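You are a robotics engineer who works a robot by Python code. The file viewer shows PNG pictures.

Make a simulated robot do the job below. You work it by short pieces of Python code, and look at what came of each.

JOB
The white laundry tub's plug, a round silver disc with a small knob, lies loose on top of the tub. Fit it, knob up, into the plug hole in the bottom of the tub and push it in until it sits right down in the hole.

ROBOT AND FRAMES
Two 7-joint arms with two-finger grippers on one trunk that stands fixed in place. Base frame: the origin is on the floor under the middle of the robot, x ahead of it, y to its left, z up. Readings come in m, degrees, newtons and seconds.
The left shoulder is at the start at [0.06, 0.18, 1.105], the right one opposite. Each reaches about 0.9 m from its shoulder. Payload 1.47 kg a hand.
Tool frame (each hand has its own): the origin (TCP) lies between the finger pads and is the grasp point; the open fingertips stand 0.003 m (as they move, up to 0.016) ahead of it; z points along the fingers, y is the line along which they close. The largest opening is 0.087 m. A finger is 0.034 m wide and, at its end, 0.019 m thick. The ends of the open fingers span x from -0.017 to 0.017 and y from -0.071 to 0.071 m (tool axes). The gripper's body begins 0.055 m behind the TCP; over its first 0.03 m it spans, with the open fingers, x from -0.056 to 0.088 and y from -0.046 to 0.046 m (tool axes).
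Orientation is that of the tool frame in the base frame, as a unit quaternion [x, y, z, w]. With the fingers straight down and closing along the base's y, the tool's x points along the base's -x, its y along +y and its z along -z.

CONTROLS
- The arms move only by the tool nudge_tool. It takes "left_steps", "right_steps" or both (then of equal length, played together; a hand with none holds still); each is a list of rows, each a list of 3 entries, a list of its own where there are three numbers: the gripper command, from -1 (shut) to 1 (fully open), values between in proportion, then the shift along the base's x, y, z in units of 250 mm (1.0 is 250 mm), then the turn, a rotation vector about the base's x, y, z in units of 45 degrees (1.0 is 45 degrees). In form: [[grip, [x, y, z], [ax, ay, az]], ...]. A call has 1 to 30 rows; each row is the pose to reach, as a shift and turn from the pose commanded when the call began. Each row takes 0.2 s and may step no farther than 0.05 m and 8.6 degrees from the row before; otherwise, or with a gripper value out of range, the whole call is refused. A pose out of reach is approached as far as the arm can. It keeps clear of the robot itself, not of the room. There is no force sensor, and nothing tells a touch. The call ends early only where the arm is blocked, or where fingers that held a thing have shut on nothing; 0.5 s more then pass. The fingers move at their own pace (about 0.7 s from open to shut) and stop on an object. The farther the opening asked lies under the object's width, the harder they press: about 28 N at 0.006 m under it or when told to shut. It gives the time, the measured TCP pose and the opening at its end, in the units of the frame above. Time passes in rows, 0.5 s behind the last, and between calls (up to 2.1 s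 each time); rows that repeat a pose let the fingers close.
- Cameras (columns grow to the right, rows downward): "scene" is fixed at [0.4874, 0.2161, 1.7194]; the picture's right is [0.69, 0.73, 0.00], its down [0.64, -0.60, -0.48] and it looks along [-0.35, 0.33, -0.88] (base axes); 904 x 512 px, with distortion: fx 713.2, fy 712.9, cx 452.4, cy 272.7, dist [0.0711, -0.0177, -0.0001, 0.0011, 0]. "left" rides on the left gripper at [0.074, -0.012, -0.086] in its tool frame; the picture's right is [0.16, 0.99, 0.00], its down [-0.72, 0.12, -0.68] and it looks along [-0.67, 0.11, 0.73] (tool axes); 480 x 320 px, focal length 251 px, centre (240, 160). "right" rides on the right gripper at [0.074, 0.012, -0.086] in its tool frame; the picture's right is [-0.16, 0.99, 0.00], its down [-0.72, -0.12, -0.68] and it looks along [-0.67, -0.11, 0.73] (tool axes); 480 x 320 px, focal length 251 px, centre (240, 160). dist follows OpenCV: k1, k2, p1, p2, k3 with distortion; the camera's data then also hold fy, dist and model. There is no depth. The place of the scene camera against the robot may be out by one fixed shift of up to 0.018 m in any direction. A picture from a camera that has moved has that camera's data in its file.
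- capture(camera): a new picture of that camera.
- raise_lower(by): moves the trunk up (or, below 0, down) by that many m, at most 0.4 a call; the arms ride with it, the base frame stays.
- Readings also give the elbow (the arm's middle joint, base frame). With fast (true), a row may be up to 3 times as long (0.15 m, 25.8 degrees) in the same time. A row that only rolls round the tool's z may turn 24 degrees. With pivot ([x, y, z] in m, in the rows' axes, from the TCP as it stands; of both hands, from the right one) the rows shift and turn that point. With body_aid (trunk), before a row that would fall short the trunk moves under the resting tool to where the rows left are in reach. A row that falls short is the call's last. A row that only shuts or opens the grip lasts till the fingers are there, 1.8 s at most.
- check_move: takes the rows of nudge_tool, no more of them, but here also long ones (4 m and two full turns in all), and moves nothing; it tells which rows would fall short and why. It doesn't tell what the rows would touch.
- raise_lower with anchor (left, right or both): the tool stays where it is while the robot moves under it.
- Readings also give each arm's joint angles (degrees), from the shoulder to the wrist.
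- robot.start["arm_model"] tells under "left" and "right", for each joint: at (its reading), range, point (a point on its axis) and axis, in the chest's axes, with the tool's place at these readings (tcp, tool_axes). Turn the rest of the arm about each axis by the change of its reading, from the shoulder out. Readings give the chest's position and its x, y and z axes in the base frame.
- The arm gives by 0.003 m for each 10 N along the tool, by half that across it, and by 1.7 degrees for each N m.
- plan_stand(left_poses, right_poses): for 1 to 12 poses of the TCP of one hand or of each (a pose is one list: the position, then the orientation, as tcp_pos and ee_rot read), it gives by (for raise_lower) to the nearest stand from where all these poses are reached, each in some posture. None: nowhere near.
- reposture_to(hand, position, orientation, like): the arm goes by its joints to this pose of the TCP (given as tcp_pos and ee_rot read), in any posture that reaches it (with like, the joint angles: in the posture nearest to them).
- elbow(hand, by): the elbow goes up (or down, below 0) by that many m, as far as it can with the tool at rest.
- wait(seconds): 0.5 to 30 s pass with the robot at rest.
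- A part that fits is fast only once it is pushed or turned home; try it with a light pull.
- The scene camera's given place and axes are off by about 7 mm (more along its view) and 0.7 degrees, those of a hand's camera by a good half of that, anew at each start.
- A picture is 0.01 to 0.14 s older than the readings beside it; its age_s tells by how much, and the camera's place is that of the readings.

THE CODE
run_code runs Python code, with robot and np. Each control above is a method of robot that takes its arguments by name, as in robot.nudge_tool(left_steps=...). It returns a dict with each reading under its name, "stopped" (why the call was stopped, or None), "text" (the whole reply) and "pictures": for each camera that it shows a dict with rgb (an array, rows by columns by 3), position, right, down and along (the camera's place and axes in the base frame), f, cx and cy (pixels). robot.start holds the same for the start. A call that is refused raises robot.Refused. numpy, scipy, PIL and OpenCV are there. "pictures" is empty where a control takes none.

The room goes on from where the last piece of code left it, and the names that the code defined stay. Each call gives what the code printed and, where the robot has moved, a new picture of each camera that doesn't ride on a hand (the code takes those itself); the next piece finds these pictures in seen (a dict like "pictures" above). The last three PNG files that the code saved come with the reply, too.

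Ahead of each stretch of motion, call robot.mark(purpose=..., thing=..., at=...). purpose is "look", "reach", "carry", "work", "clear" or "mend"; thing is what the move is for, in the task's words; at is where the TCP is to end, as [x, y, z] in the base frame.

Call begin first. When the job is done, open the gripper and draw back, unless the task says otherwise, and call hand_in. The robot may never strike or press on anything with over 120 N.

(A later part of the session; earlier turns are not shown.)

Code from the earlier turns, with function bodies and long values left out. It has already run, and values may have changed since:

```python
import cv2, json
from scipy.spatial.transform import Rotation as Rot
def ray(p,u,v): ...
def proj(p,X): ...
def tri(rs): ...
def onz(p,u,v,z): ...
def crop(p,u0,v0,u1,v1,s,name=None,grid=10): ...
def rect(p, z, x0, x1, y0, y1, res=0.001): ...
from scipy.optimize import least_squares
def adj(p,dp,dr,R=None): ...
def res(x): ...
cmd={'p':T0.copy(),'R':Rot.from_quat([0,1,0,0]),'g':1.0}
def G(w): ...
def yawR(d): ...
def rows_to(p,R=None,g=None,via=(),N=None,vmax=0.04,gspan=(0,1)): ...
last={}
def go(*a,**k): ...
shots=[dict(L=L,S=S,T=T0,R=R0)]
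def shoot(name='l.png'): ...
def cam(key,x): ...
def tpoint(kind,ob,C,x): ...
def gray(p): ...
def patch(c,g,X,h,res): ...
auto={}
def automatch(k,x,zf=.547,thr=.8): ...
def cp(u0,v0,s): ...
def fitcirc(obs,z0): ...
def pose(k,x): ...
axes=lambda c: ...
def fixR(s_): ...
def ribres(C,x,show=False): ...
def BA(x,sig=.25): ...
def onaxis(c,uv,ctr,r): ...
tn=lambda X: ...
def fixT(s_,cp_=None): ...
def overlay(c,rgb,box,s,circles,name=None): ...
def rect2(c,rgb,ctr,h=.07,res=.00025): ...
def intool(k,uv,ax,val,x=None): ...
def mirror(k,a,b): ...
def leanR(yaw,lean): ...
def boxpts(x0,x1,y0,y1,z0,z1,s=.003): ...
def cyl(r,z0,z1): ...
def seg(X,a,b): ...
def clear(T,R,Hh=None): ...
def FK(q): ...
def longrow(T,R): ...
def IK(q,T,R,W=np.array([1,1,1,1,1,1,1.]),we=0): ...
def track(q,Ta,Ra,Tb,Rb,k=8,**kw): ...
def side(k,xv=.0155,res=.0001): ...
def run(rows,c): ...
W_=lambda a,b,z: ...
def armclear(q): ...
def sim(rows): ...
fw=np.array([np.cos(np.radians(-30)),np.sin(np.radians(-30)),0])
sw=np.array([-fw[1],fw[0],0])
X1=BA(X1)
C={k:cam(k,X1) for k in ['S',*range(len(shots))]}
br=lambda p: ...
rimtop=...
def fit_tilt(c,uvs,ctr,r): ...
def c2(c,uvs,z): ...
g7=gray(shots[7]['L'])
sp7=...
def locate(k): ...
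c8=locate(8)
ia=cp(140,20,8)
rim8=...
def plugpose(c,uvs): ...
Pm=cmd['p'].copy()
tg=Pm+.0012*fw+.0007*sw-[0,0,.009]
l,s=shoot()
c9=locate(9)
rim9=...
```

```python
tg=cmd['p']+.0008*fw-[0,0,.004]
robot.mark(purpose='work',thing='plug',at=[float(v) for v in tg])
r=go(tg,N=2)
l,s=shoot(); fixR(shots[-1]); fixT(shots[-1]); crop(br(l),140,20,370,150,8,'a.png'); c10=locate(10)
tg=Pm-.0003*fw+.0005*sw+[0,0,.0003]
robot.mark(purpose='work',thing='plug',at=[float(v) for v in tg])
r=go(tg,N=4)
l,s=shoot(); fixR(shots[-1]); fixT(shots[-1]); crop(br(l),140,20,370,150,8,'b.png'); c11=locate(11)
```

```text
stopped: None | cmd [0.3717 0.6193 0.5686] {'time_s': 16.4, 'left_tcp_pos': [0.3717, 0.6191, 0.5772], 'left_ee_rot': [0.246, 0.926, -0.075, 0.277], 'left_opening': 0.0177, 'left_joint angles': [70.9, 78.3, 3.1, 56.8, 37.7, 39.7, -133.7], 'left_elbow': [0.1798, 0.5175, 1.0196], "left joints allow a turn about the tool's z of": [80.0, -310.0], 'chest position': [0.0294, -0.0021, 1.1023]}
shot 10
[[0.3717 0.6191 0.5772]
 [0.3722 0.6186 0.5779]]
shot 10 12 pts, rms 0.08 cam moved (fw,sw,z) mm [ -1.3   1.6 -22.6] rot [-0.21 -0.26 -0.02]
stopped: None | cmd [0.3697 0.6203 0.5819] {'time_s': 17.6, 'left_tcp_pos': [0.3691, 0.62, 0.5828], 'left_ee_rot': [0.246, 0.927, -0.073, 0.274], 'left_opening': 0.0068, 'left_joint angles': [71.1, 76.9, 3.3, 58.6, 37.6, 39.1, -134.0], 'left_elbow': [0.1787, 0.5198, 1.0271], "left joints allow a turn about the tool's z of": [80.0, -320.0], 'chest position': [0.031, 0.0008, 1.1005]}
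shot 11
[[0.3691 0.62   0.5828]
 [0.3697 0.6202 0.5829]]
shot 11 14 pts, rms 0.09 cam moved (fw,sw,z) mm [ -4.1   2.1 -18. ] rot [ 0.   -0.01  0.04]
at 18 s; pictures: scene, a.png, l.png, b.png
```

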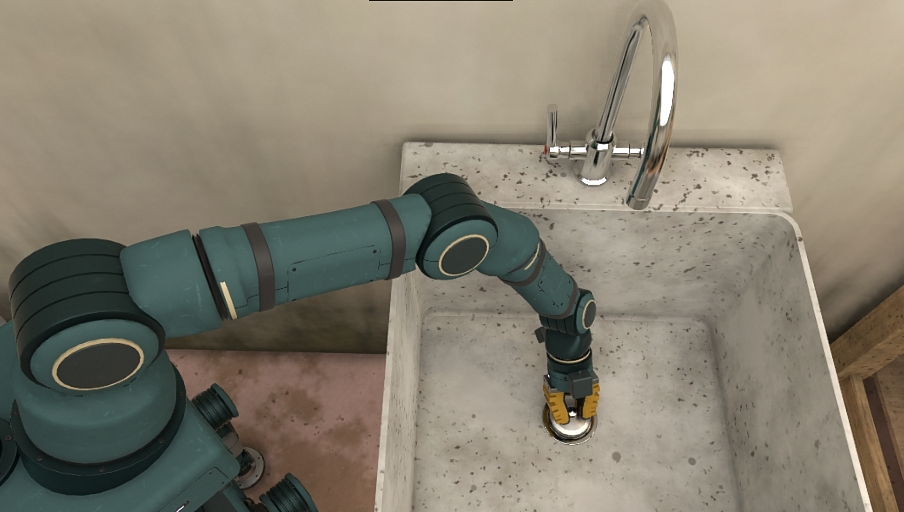

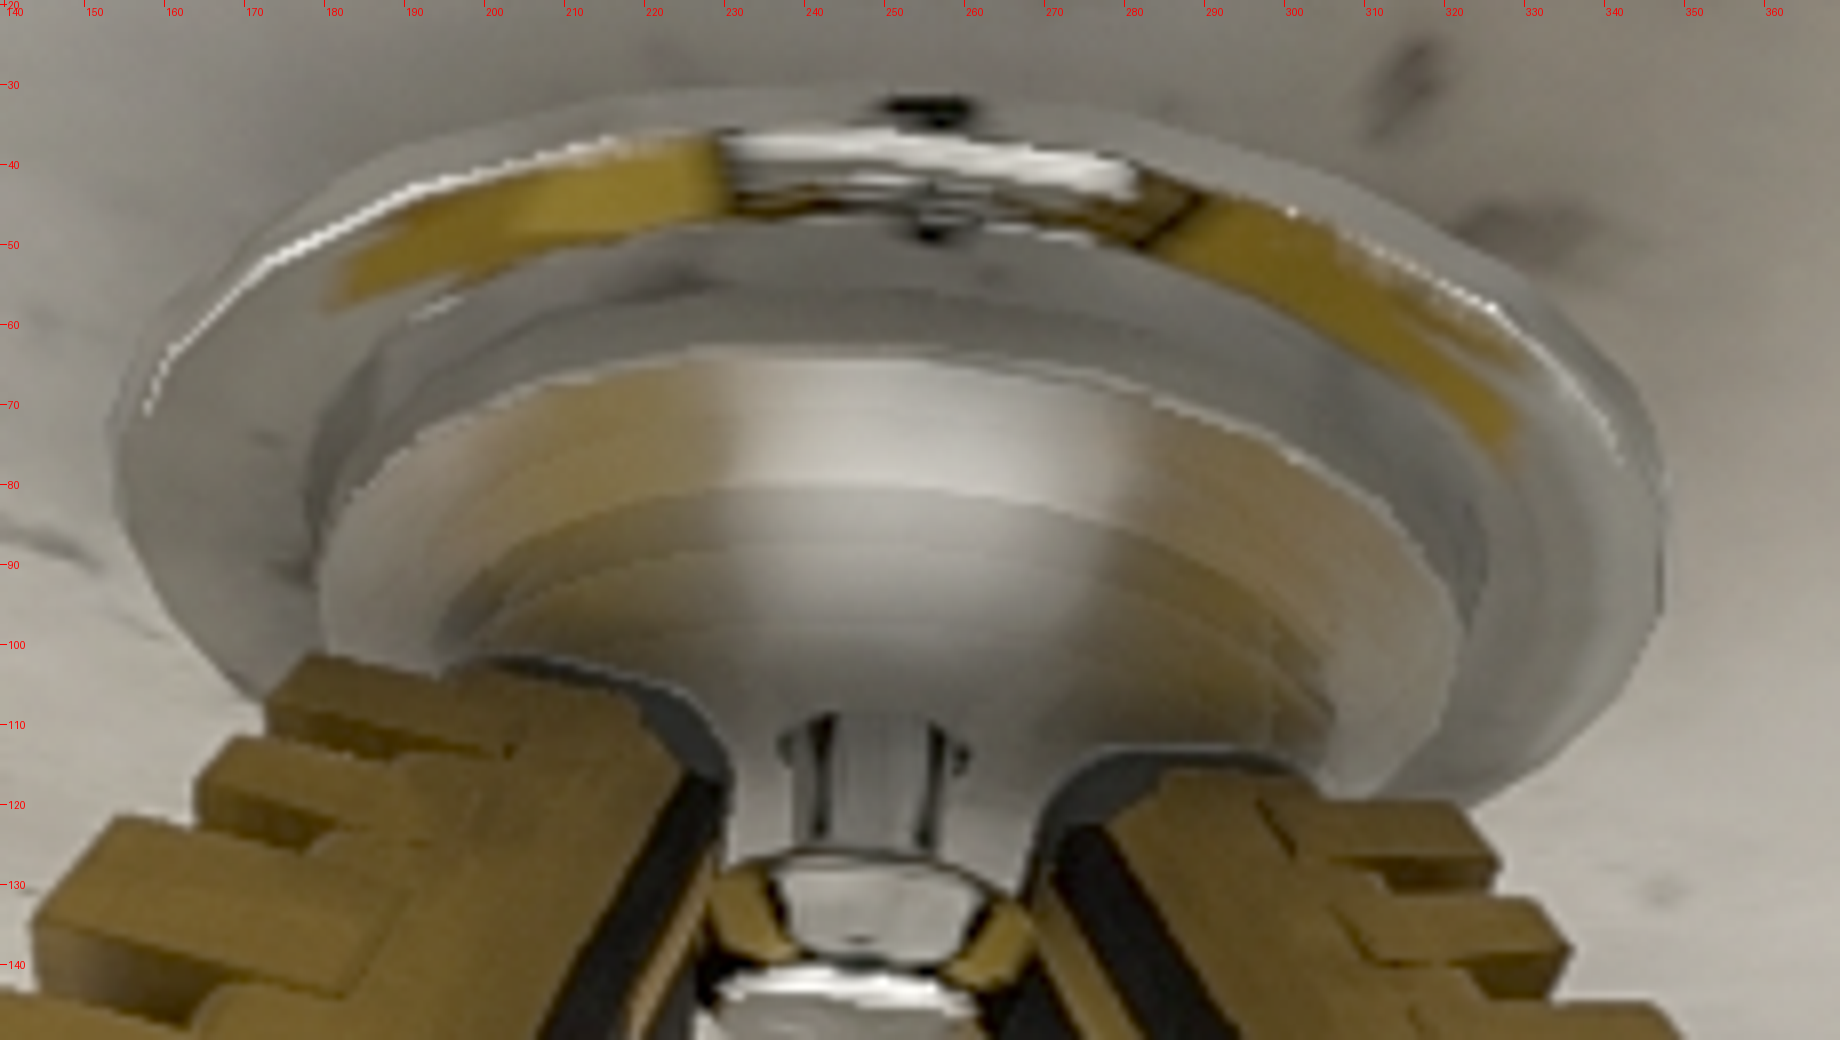

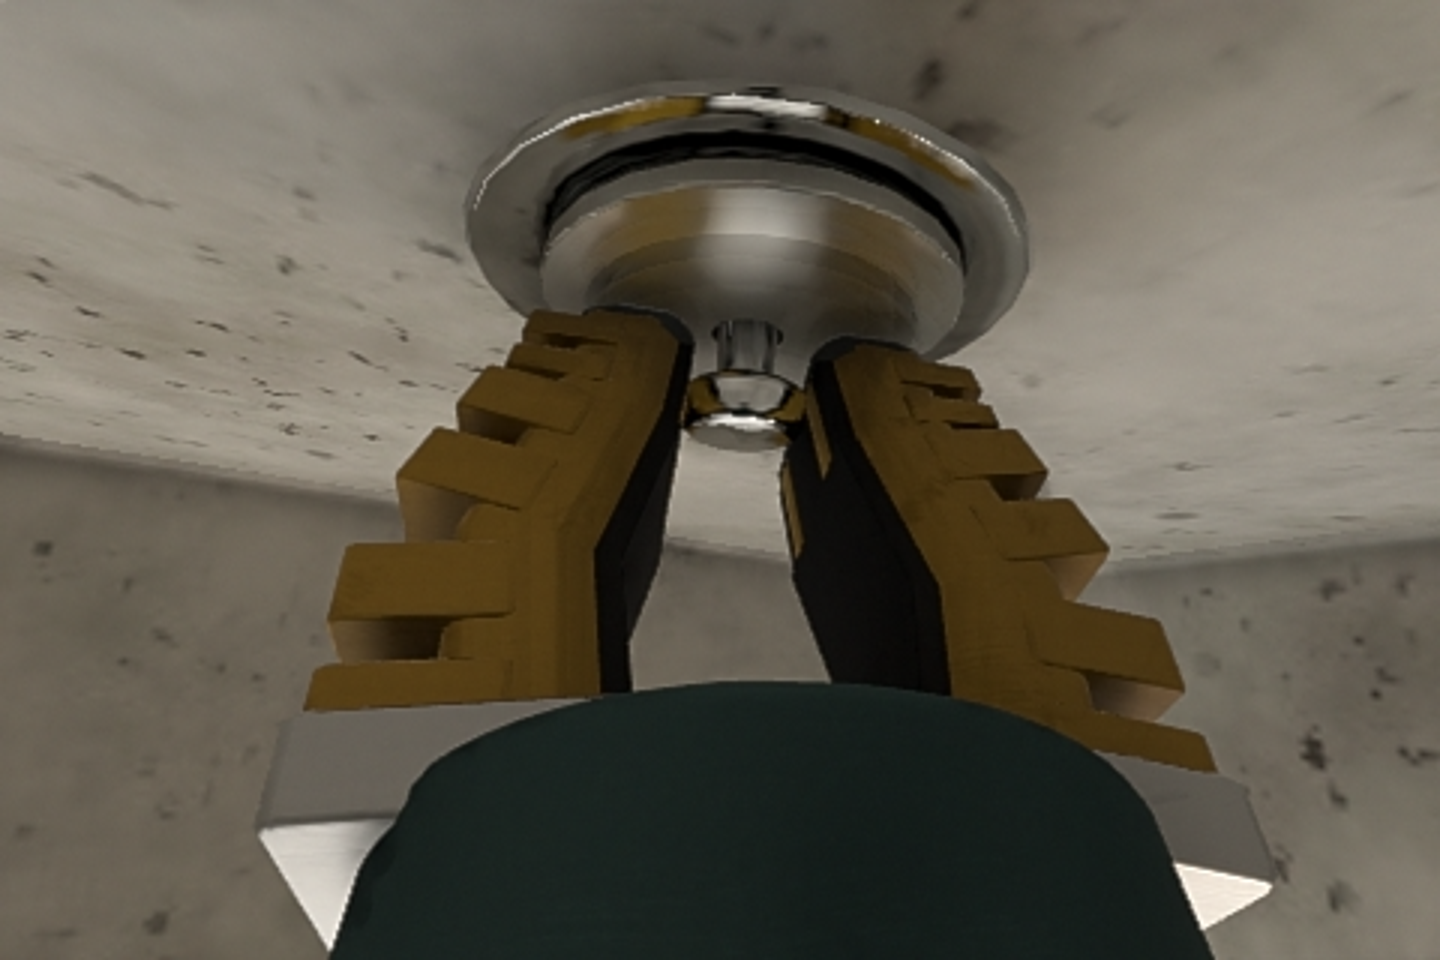

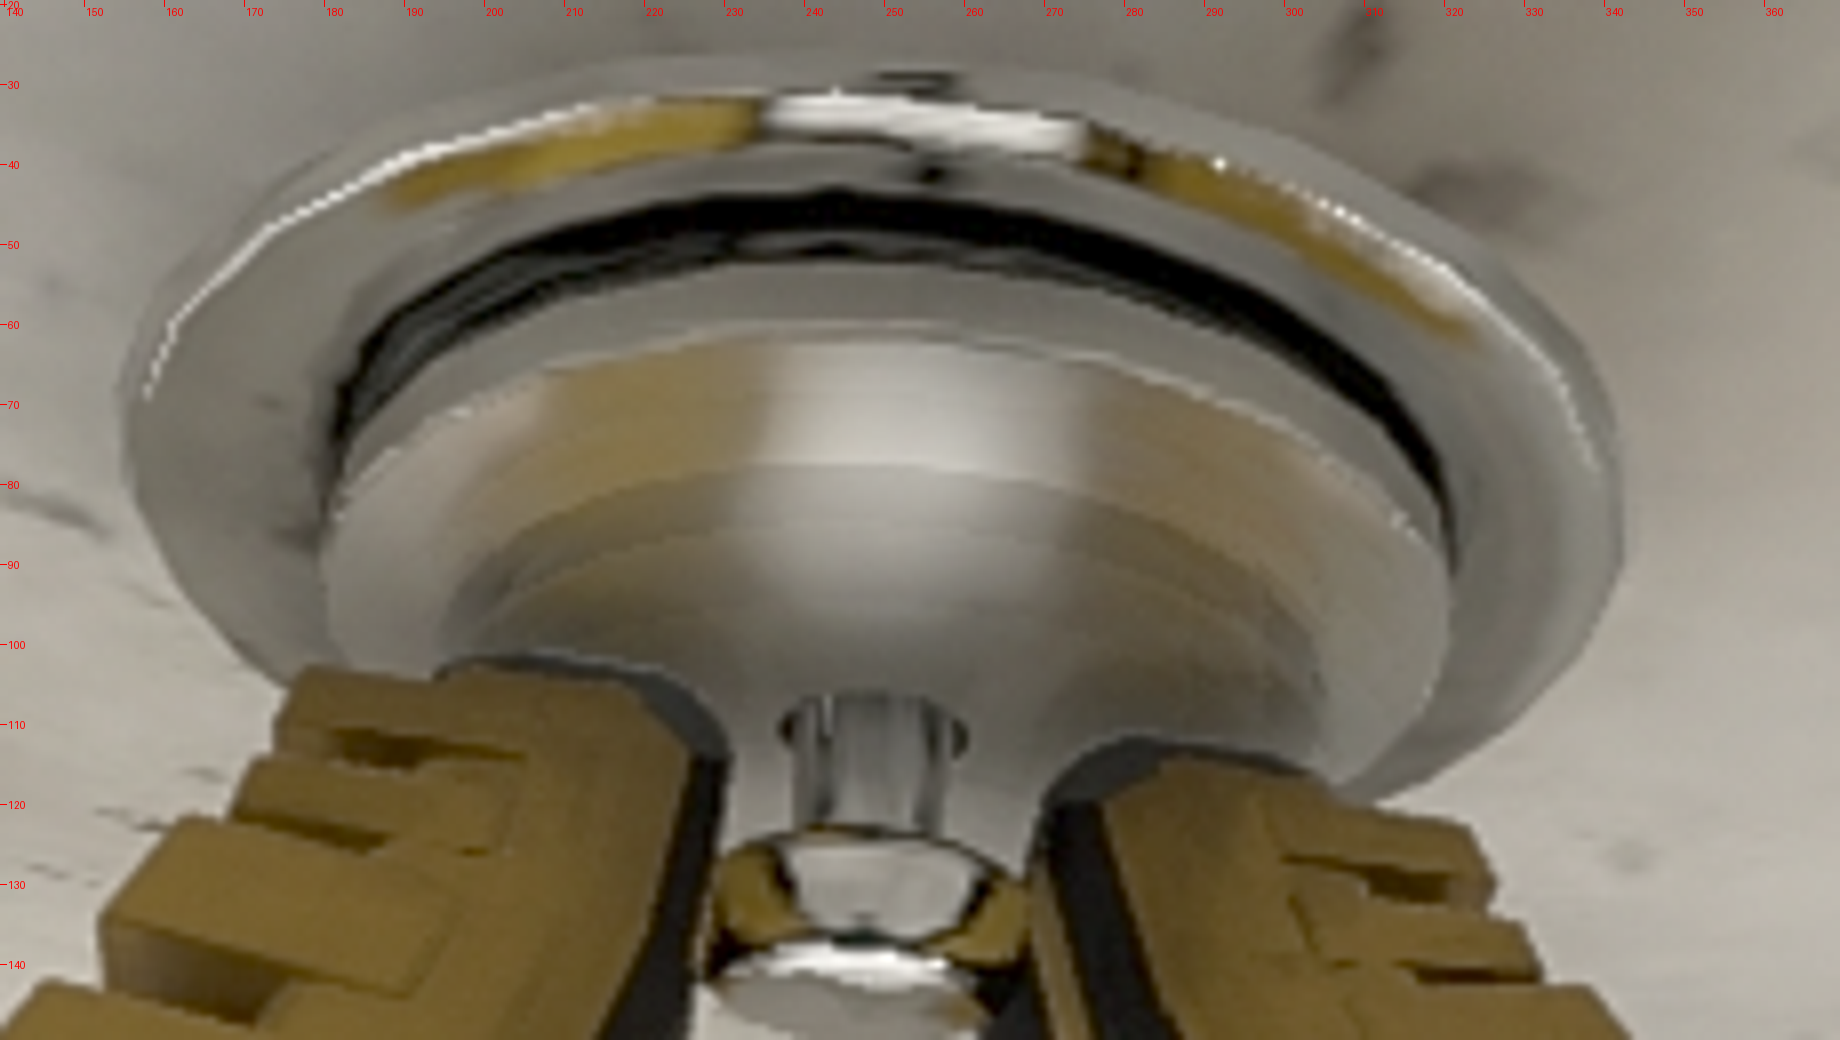

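```python
rim10=[ia(*a) for a in [(321,590),(350,500),(430,428),(560,381),(690,350),(890,348),(1060,370),(1170,404),(1292,456),(1400,530),(1455,620),(1452,700),(1415,755),(1375,790),(328,645)]]
plugpose(c10,rim10)
rim11=[ia(*a) for a in [(322,580),(340,512),(460,411),(560,370),(740,331),(880,326),(1100,358),(1325,455),(1400,519),(1450,610),(1420,705),(1345,778),(335,645)]]
plugpose(c11,rim11)
for q in ([70.8, 73.7, 3.5, 63.2, 38.4, 37.7, -134.8],[71.0, 77.0, 3.2, 58.8, 37.9, 38.8, -134.3],[71.0, 77.9, 3.1, 57.4, 37.8, 39.5, -134.0],[70.9, 78.3, 3.1, 56.8, 37.7, 39.7, -133.7],[71.1, 76.9, 3.3, 58.6, 37.6, 39.1, -134.0]): print(FK(q)[0])
print(last['text'])
```

```text
plug fw,sw,rim height mm [-0.   0.1  4.1] tilt [-0.1 -0.2] res 0.24
plug fw,sw,rim height mm [-1.6  0.8  6.3] tilt [0.2 1.2] res 0.31
[0.3709 0.6161 0.6017]
[0.369  0.619  0.5836]
[0.3695 0.6197 0.5799]
[0.3708 0.6195 0.5783]
[0.3689 0.6207 0.5853]
time_s: 17.6
left_tcp_pos: [0.3691, 0.62, 0.5828]
left_ee_rot: [0.246, 0.927, -0.073, 0.274]
left_opening: 0.0068
left_joint angles: [71.1, 76.9, 3.3, 58.6, 37.6, 39.1, -134.0]
left_elbow: [0.1787, 0.5198, 1.0271]
right_tcp_pos: [0.4619, 0.0583, 1.1151]
right_ee_rot: [-0.001, 1.0, 0.0, 0.0]
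right_opening: 0.0866
right_joint angles: [-32.3, 30.1, 5.4, 99.5, -20.6, 64.5, 48.4]
right_elbow: [0.2423, -0.1709, 1.4174]
left joints allow a turn about the tool's z of: [80.0, -320.0]
trunk travel left (down, up): [-0.105, 0.125]
chest position: [0.031, 0.0008, 1.1005]
chest axes: [[1.0, 0.0, -0.0001], [0.0, 1.0, 0.0], [0.0001, 0.0, 1.0]]
at 18 s; pictures: none, as the robot has not moved
```

```python
Pc=Pm+.0002*fw+.0003*sw
up=Pc+[0,0,.018]; dn=Pc+.002*fw-[0,0,.016]
robot.mark(purpose='work',thing='plug',at=[float(v) for v in dn])
def chain(pts):
    rows=[];a=cmd['p']
    for b,N in pts:
        for i in range(1,N+1):
            u=i/N; q=a+(b-a)*u*u*(3-2*u); rows.append([cmd['g'],[float(v) for v in (q-cmd['p'])/.25],[0,0,0]])
        a=b
    return rows,dict(p=np.array(a),R=cmd['R'],g=cmd['g'])
zs=[.005,.014,.019,.016,.008,.002,-.002,-.007,-.012,-.015,-.016]
r=run(*chain([(Pc+[0,0,z]+fw*max(0,-z-.002)/7,1) for z in zs]))
l,s=shoot(); fixR(shots[-1]); fixT(shots[-1]); crop(br(l),140,20,370,150,8,'a.png'); c12=locate(12)
tg=Pc-[0,0,.003]
robot.mark(purpose='work',thing='plug',at=[float(v) for v in tg])
r=go(tg,N=6)
l,s=shoot(); fixR(shots[-1]); fixT(shots[-1]); crop(br(l),140,20,370,150,8,'b.png'); c13=locate(13)
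```

```text
stopped: None | cmd [0.3717 0.6189 0.5656] {'time_s': 20.2, 'left_tcp_pos': [0.369, 0.6193, 0.5761], 'left_ee_rot': [0.247, 0.926, -0.074, 0.276], 'left_opening': 0.0127, 'left_joint angles': [71.2, 78.7, 3.6, 56.2, 36.9, 39.6, -133.4], 'left_elbow': [0.1783, 0.5138, 1.0172], "left joints allow a turn about the tool's z of": [80.0, -310.0], 'chest position': [0.0282, -0.0019, 1.1012]}
shot 12
[[0.369  0.6193 0.5761]
 [0.3712 0.619  0.5757]]
shot 12 12 pts, rms 0.13 cam moved (fw,sw,z) mm [ -2.6   1.3 -24.9] rot [-0.01 -0.32  0.12]
stopped: None | cmd [0.37   0.6199 0.5786] {'time_s': 21.6, 'left_tcp_pos': [0.3702, 0.6187, 0.5787], 'left_ee_rot': [0.247, 0.926, -0.075, 0.275], 'left_opening': 0.0091, 'left_joint angles': [71.3, 77.6, 3.8, 57.9, 36.8, 38.9, -133.7], 'left_elbow': [0.1798, 0.5179, 1.0224], "left joints allow a turn about the tool's z of": [80.0, -320.0], 'chest position': [0.03, -0.0, 1.101]}
shot 13
[[0.3702 0.6187 0.5787]
 [0.3703 0.6184 0.5787]]
shot 13 13 pts, rms 0.18 cam moved (fw,sw,z) mm [ -2.7   1.4 -22. ] rot [ 0.03 -0.03  0.05]
at 22 s; pictures: scene, a.png, l.png, b.png
```

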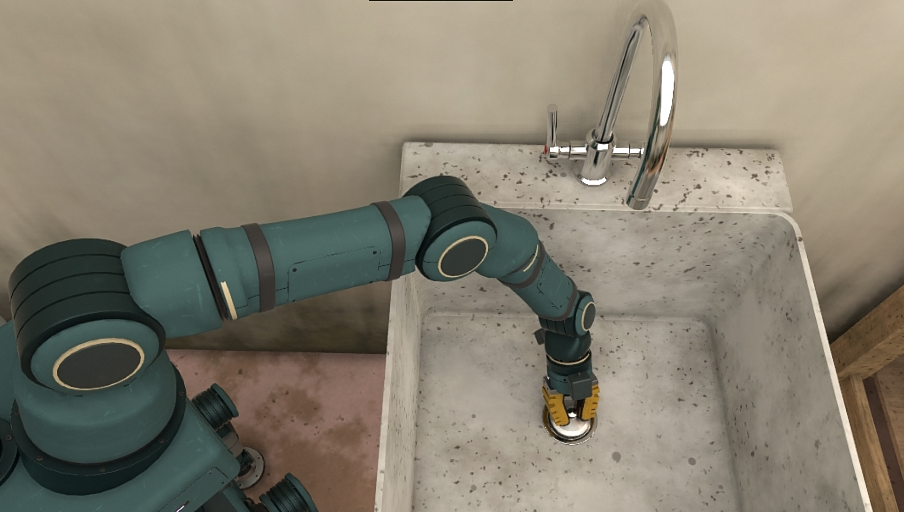

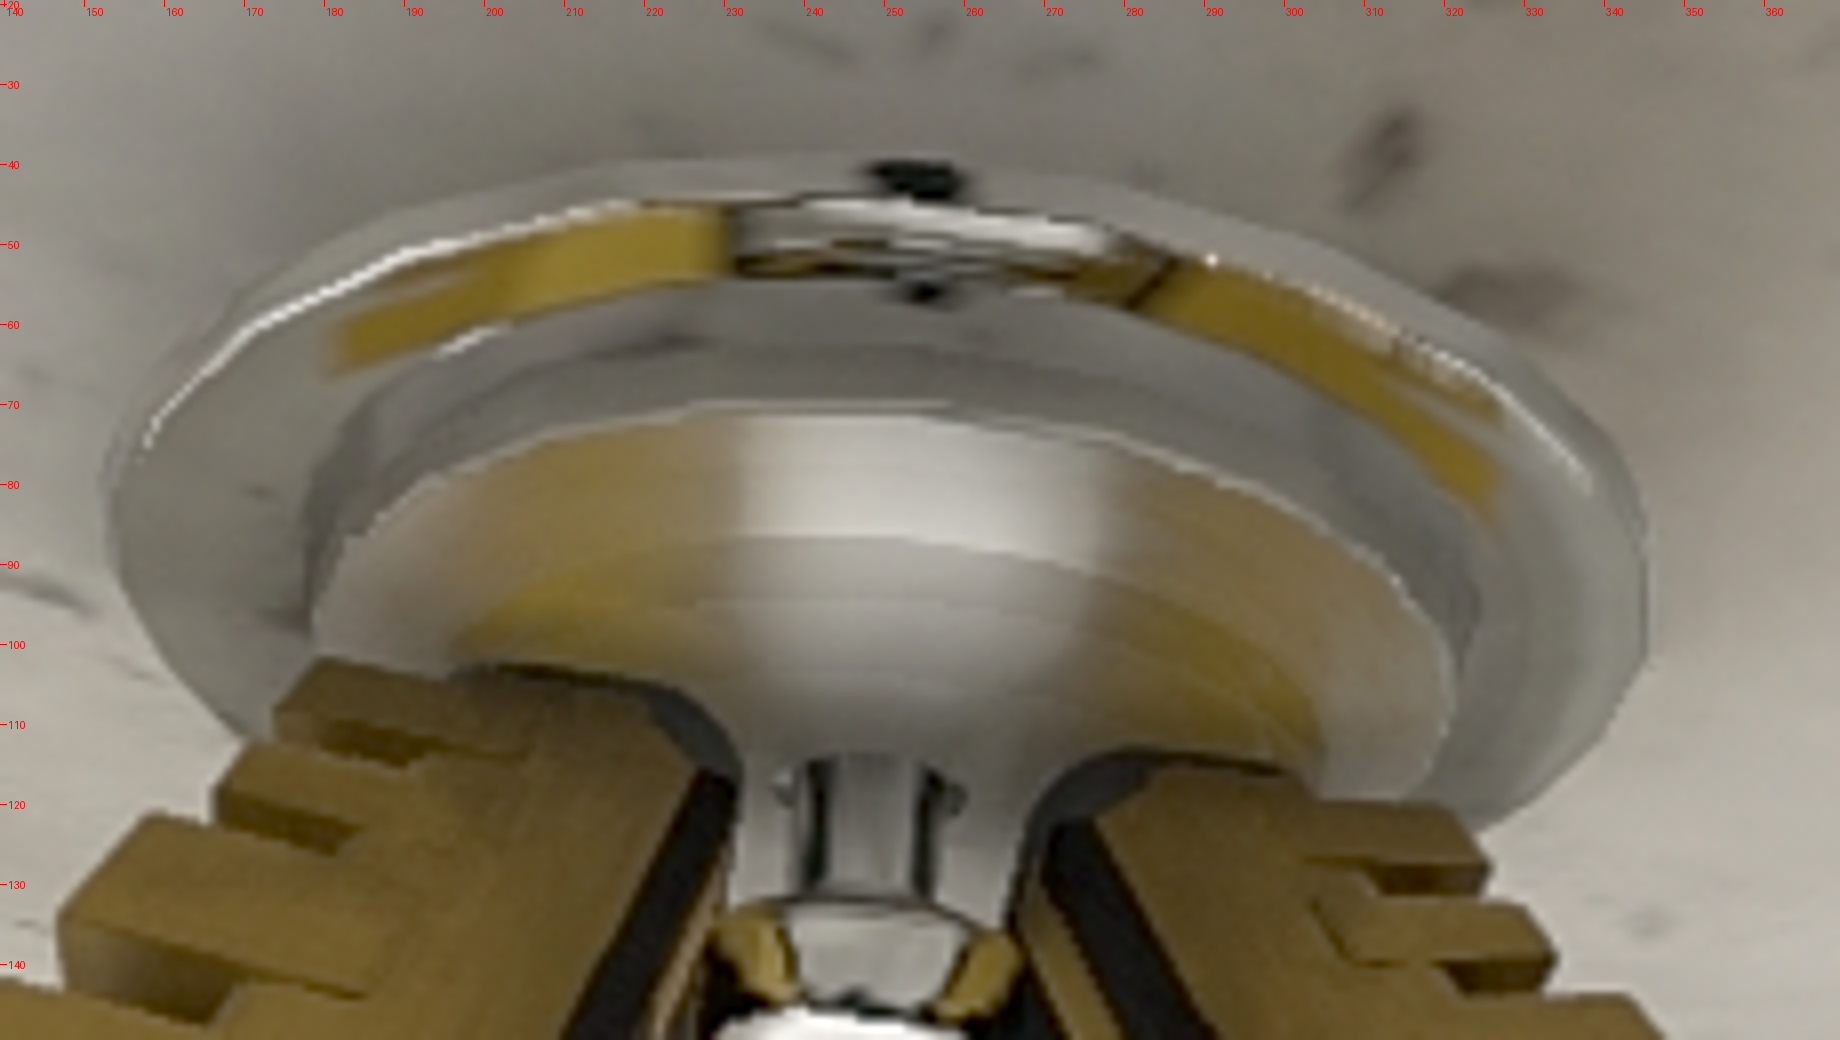

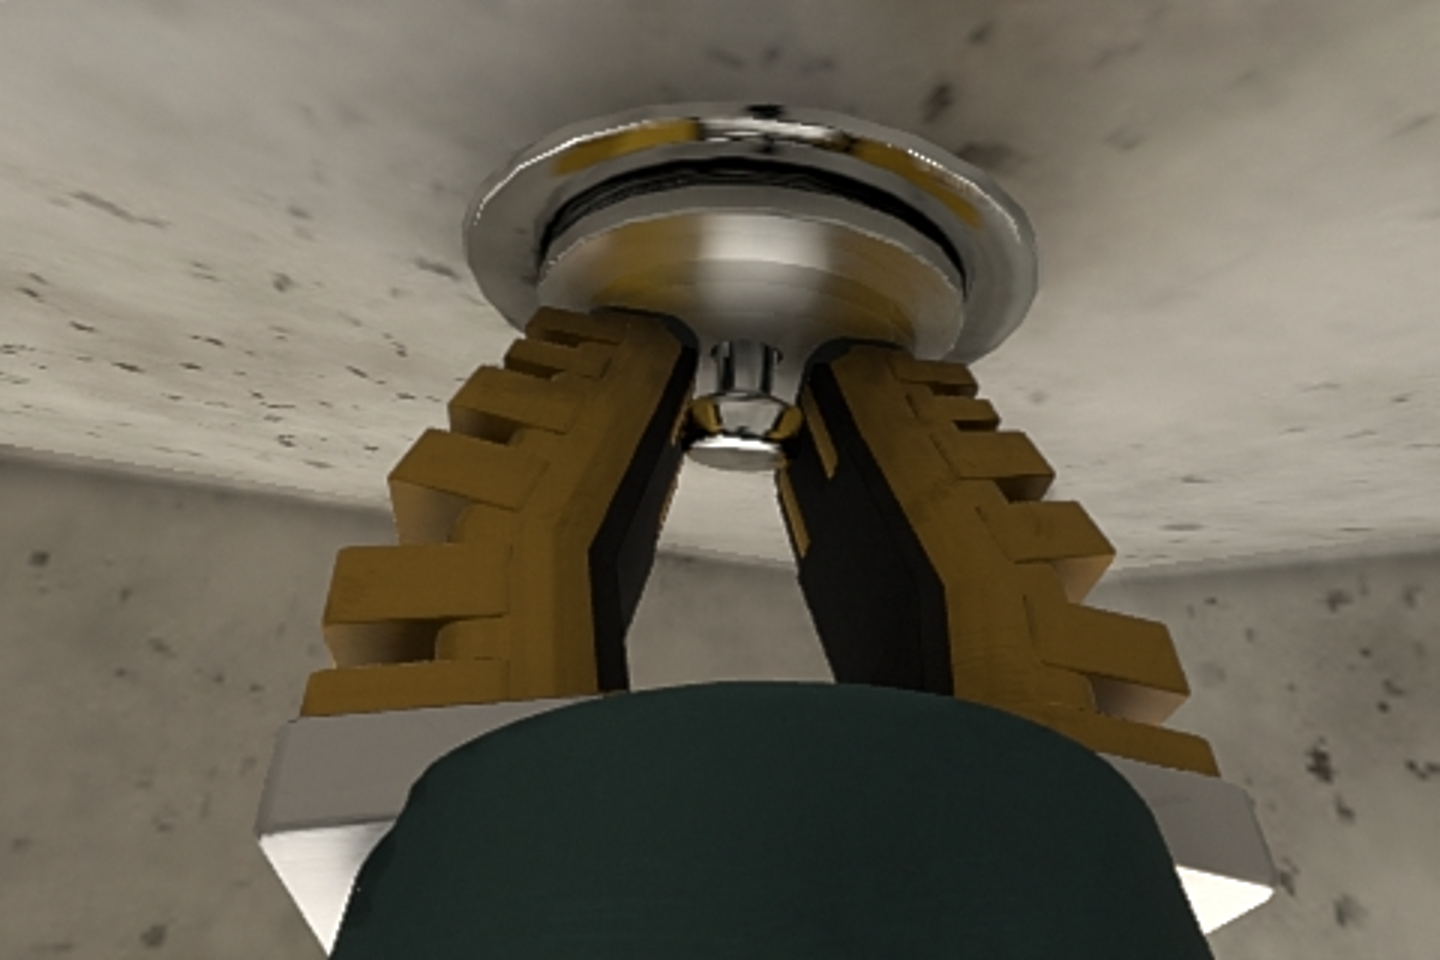

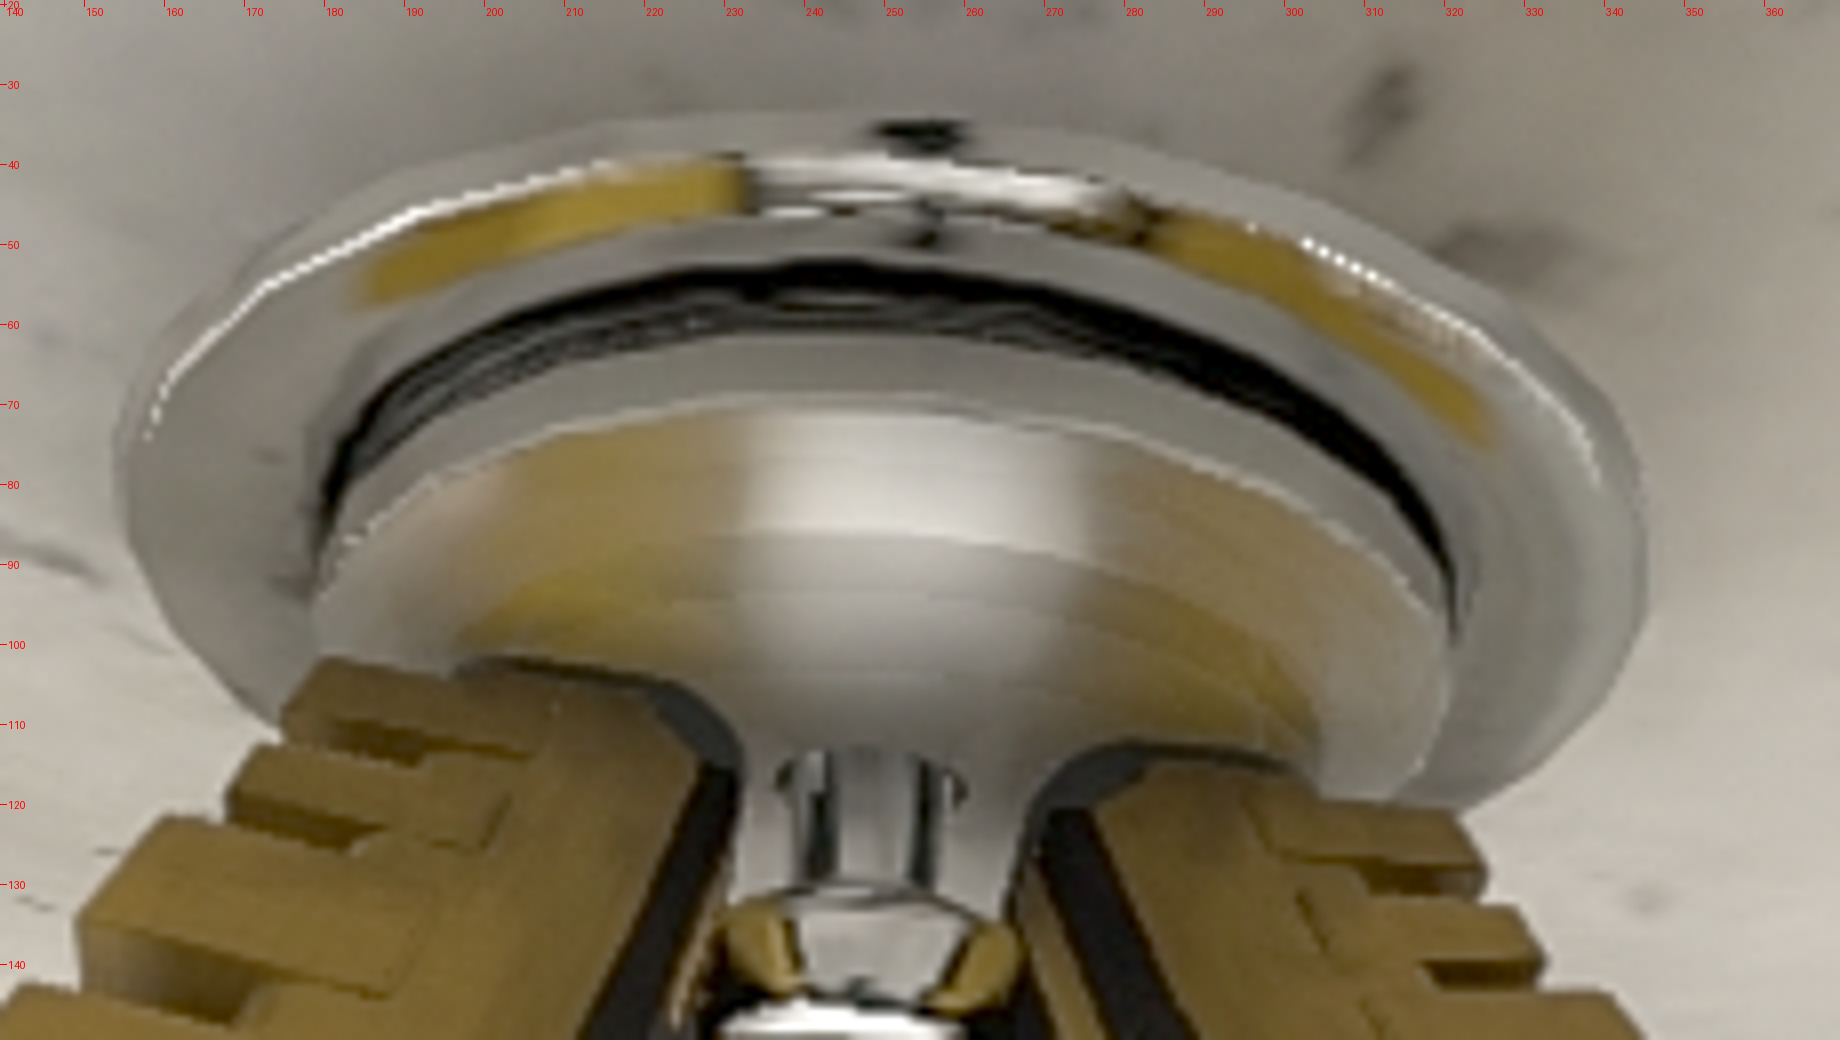

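```python
rim12=[ia(*a) for a in [(313,635),(345,545),(430,480),(550,440),(700,410),(890,405),(1080,428),(1180,465),(1280,505),(1397,580),(1450,670),(1450,740),(1415,790)]]
rim13=[ia(*a) for a in [(313,635),(350,542),(430,480),(550,433),(700,404),(890,398),(1100,427),(1200,465),(1290,505),(1405,582),(1450,670),(1440,735),(1400,785)]]
plugpose(c12,rim12); plugpose(c13,rim13)
for q in ([71.2, 78.7, 3.6, 56.2, 36.9, 39.6, -133.4],[71.3, 77.6, 3.8, 57.9, 36.8, 38.9, -133.7]): print(FK(q)[0])
```

```text
plug fw,sw,rim height mm [-0.9  0.3  4.4] tilt [-0.1 -0.1] res 0.39
plug fw,sw,rim height mm [-0.5  0.1  5.8] tilt [0.7 0.2] res 0.32
[0.3704 0.6207 0.5763]
[0.3692 0.6197 0.581 ]
at 22 s; pictures: none, as the robot has not moved
```

```python
Pn=Pc+.0003*fw-[0,0,.0048]
dn=Pn+.0025*fw-[0,0,.014]
robot.mark(purpose='work',thing='plug',at=[float(v) for v in dn])
zs=[.008,.019,.026,.024,.014,.005,.001,-.002,-.006,-.010,-.013,-.014]
r=run(*chain([(Pn+[0,0,z]+fw*max(0,-z)*.0025/.014,1) for z in zs]))
l,s=shoot(); fixR(shots[-1]); fixT(shots[-1]); crop(br(l),140,20,370,150,8,'a.png'); c14=locate(14)
tg=Pn+.0003*fw-[0,0,.0018]
robot.mark(purpose='work',thing='plug',at=[float(v) for v in tg])
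r=go(tg,N=6)
l,s=shoot(); fixR(shots[-1]); fixT(shots[-1]); crop(br(l),140,20,370,150,8,'b.png'); c15=locate(15)
```

```text
stopped: None | cmd [0.3724 0.6185 0.5628] {'time_s': 24.1, 'left_tcp_pos': [0.3709, 0.6184, 0.5748], 'left_ee_rot': [0.246, 0.926, -0.073, 0.276], 'left_opening': 0.0099, 'left_joint angles': [70.6, 79.4, 2.4, 55.4, 38.4, 39.9, -133.9], 'left_elbow': [0.1832, 0.5146, 1.0182], "left joints allow a turn about the tool's z of": [70.0, -310.0], 'chest position': [0.0296, -0.0023, 1.1052]}
shot 14
[[0.3709 0.6184 0.5748]
 [0.3725 0.6195 0.575 ]]
shot 14 12 pts, rms 0.16 cam moved (fw,sw,z) mm [ -1.7   0.8 -25. ] rot [ 0.02 -0.25  0.19]
stopped: None | cmd [0.3705 0.6196 0.575 ] {'time_s': 25.4, 'left_tcp_pos': [0.371, 0.6187, 0.5761], 'left_ee_rot': [0.246, 0.927, -0.073, 0.275], 'left_opening': 0.0096, 'left_joint angles': [70.8, 78.8, 2.7, 56.4, 38.3, 39.6, -134.3], 'left_elbow': [0.1802, 0.5136, 1.0221], "left joints allow a turn about the tool's z of": [80.0, -320.0], 'chest position': [0.0303, -0.0012, 1.1063]}
shot 15
[[0.371  0.6187 0.5761]
 [0.3712 0.6187 0.577 ]]
shot 15 12 pts, rms 0.08 cam moved (fw,sw,z) mm [ -2.1   1.1 -24.3] rot [ 0.01 -0.18  0.07]
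at 25 s; pictures: scene, a.png, l.png, b.png
```

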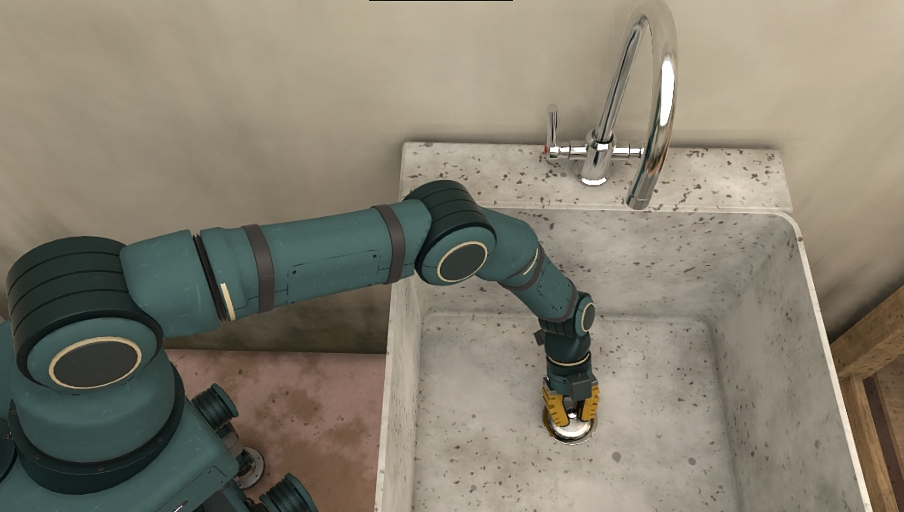

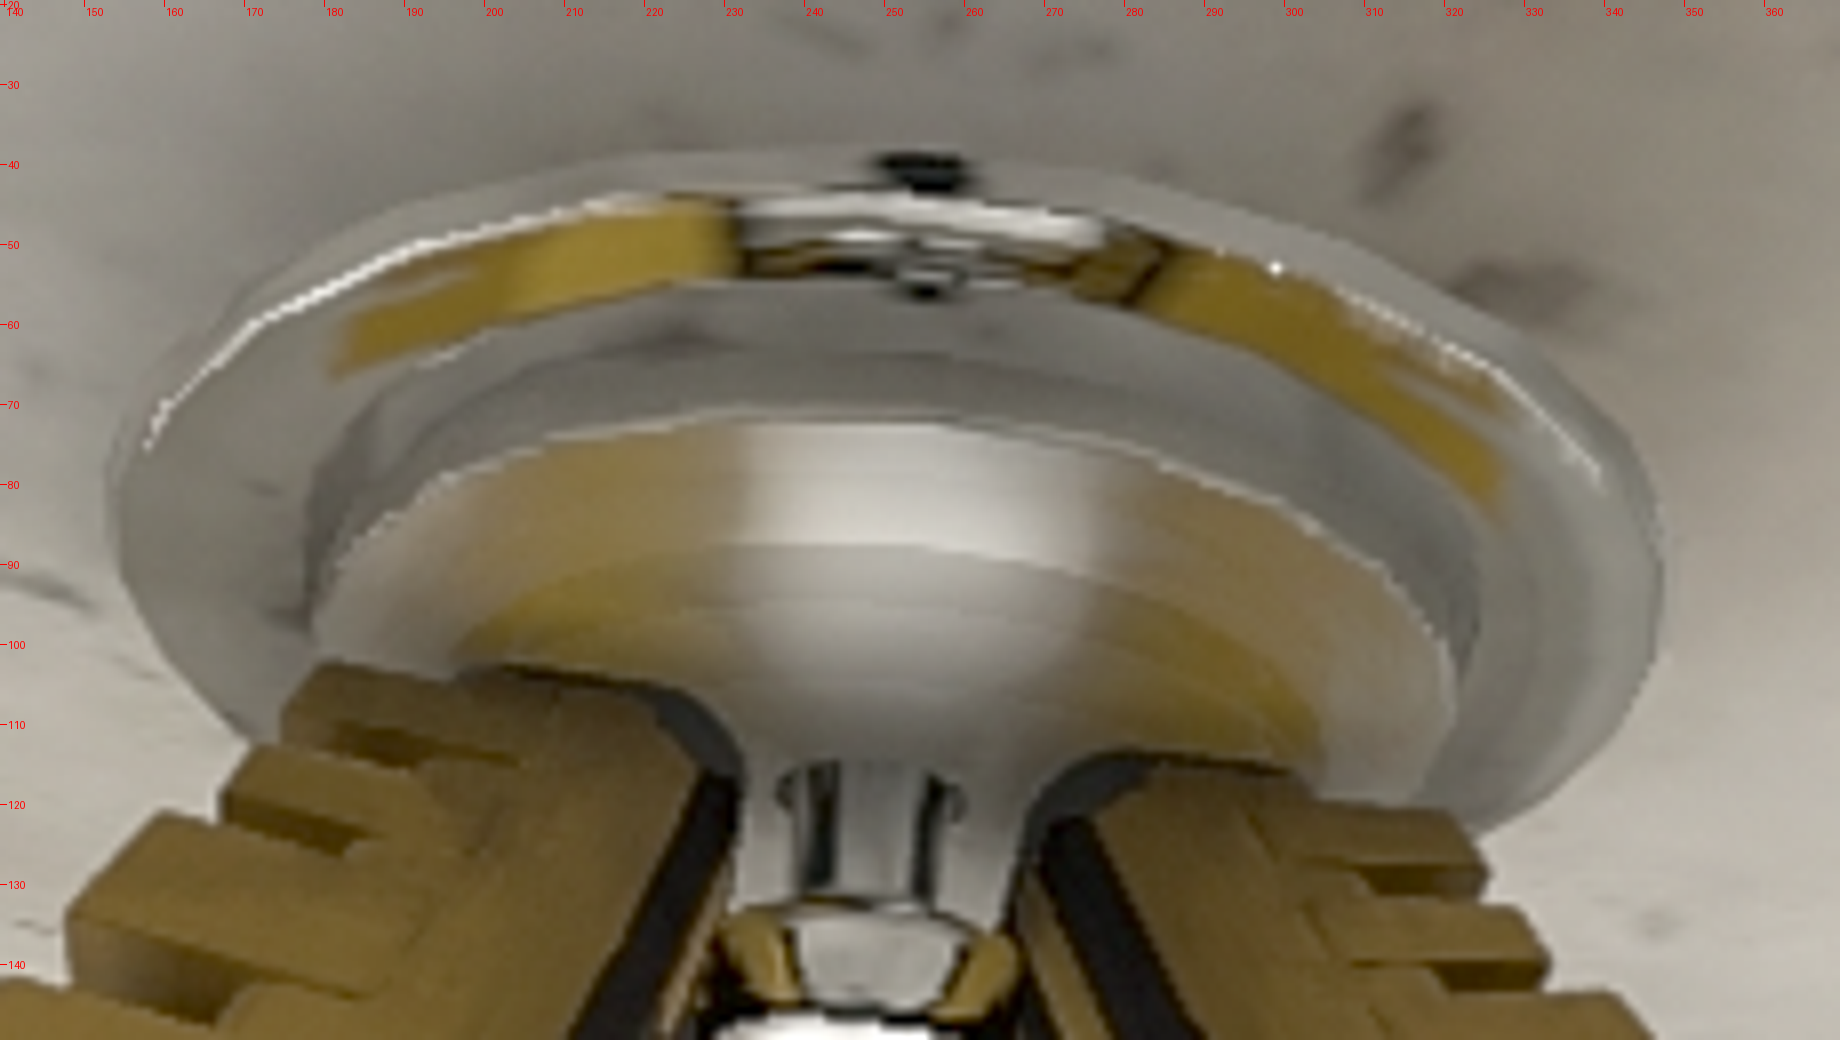

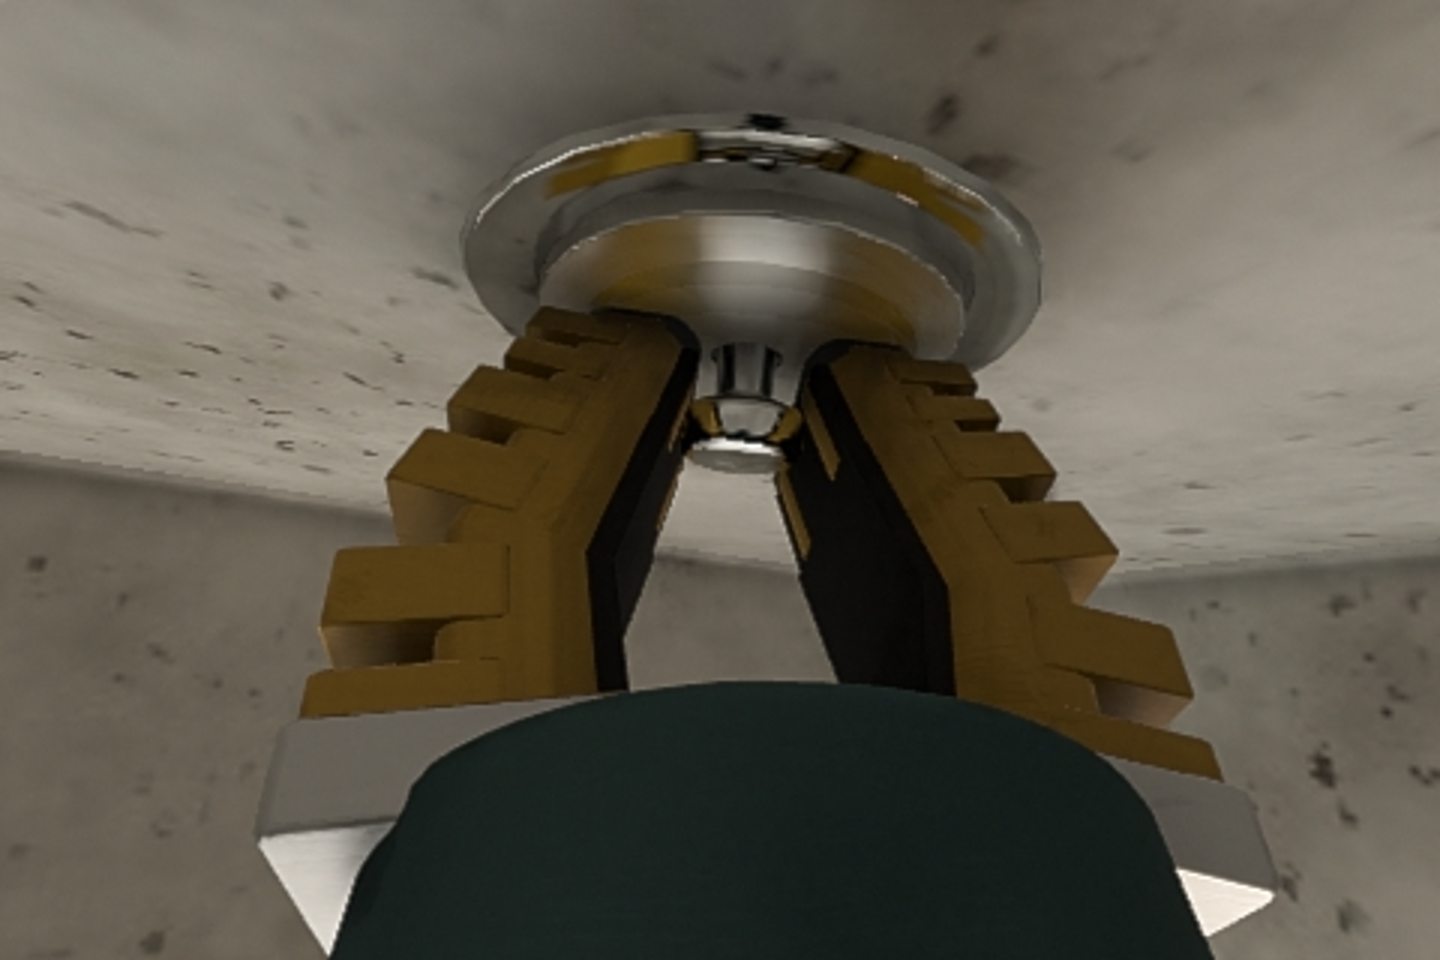

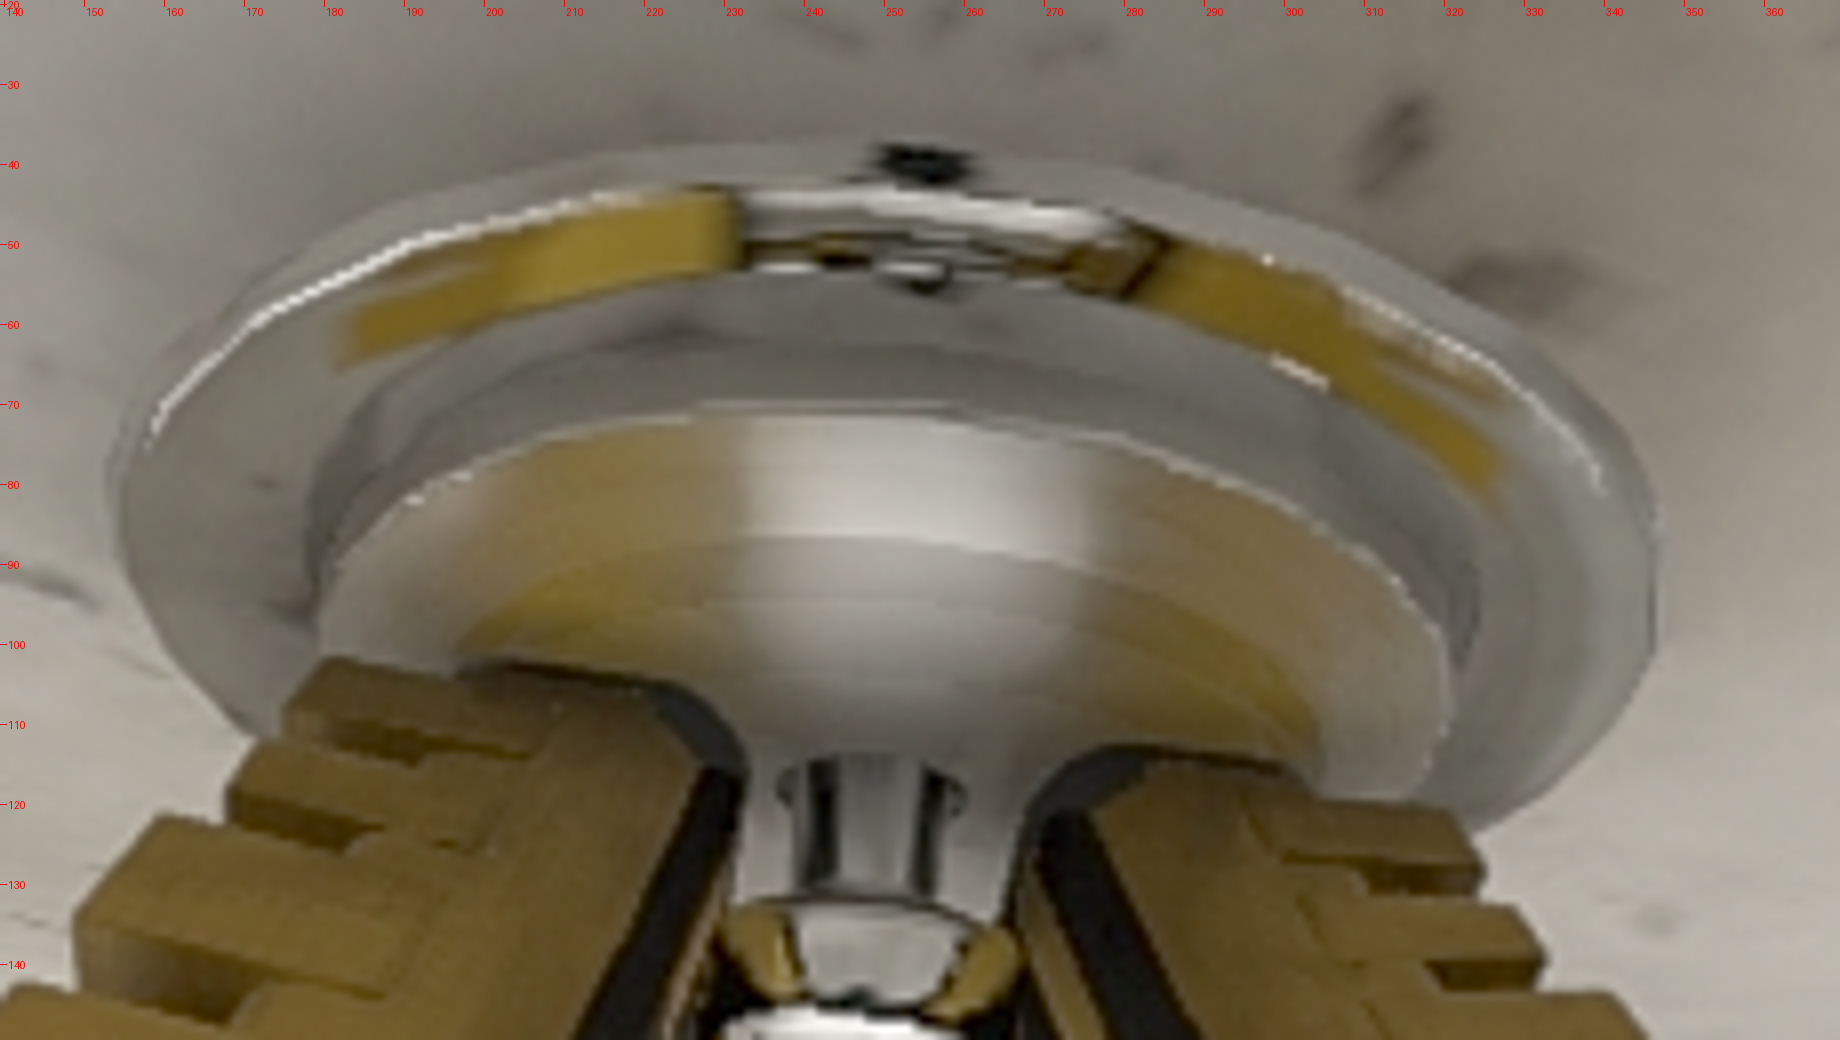

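```python
tg=cmd['p']+[0,0,.0024]
robot.mark(purpose='work',thing='plug',at=[float(v) for v in tg])
r=go(tg,N=3)
l,s=shoot(); fixR(shots[-1]); fixT(shots[-1]); crop(br(l),140,20,370,150,8,'b.png'); c16=locate(16)
```

```text
stopped: None | cmd [0.3705 0.6196 0.5774] {'time_s': 26.3, 'left_tcp_pos': [0.3697, 0.6198, 0.5776], 'left_ee_rot': [0.246, 0.927, -0.074, 0.274], 'left_opening': 0.0093, 'left_joint angles': [70.8, 78.5, 2.6, 56.7, 38.2, 39.5, -134.2], 'left_elbow': [0.182, 0.5162, 1.0185], "left joints allow a turn about the tool's z of": [80.0, -320.0], 'chest position': [0.0305, -0.0008, 1.1064]}
shot 16
[[0.3697 0.6198 0.5776]
 [0.371  0.6195 0.5781]]
shot 16 12 pts, rms 0.1 cam moved (fw,sw,z) mm [ -2.7   1.5 -22.8] rot [-0.   -0.03  0.05]
at 26 s; pictures: scene, l.png, b.png
```

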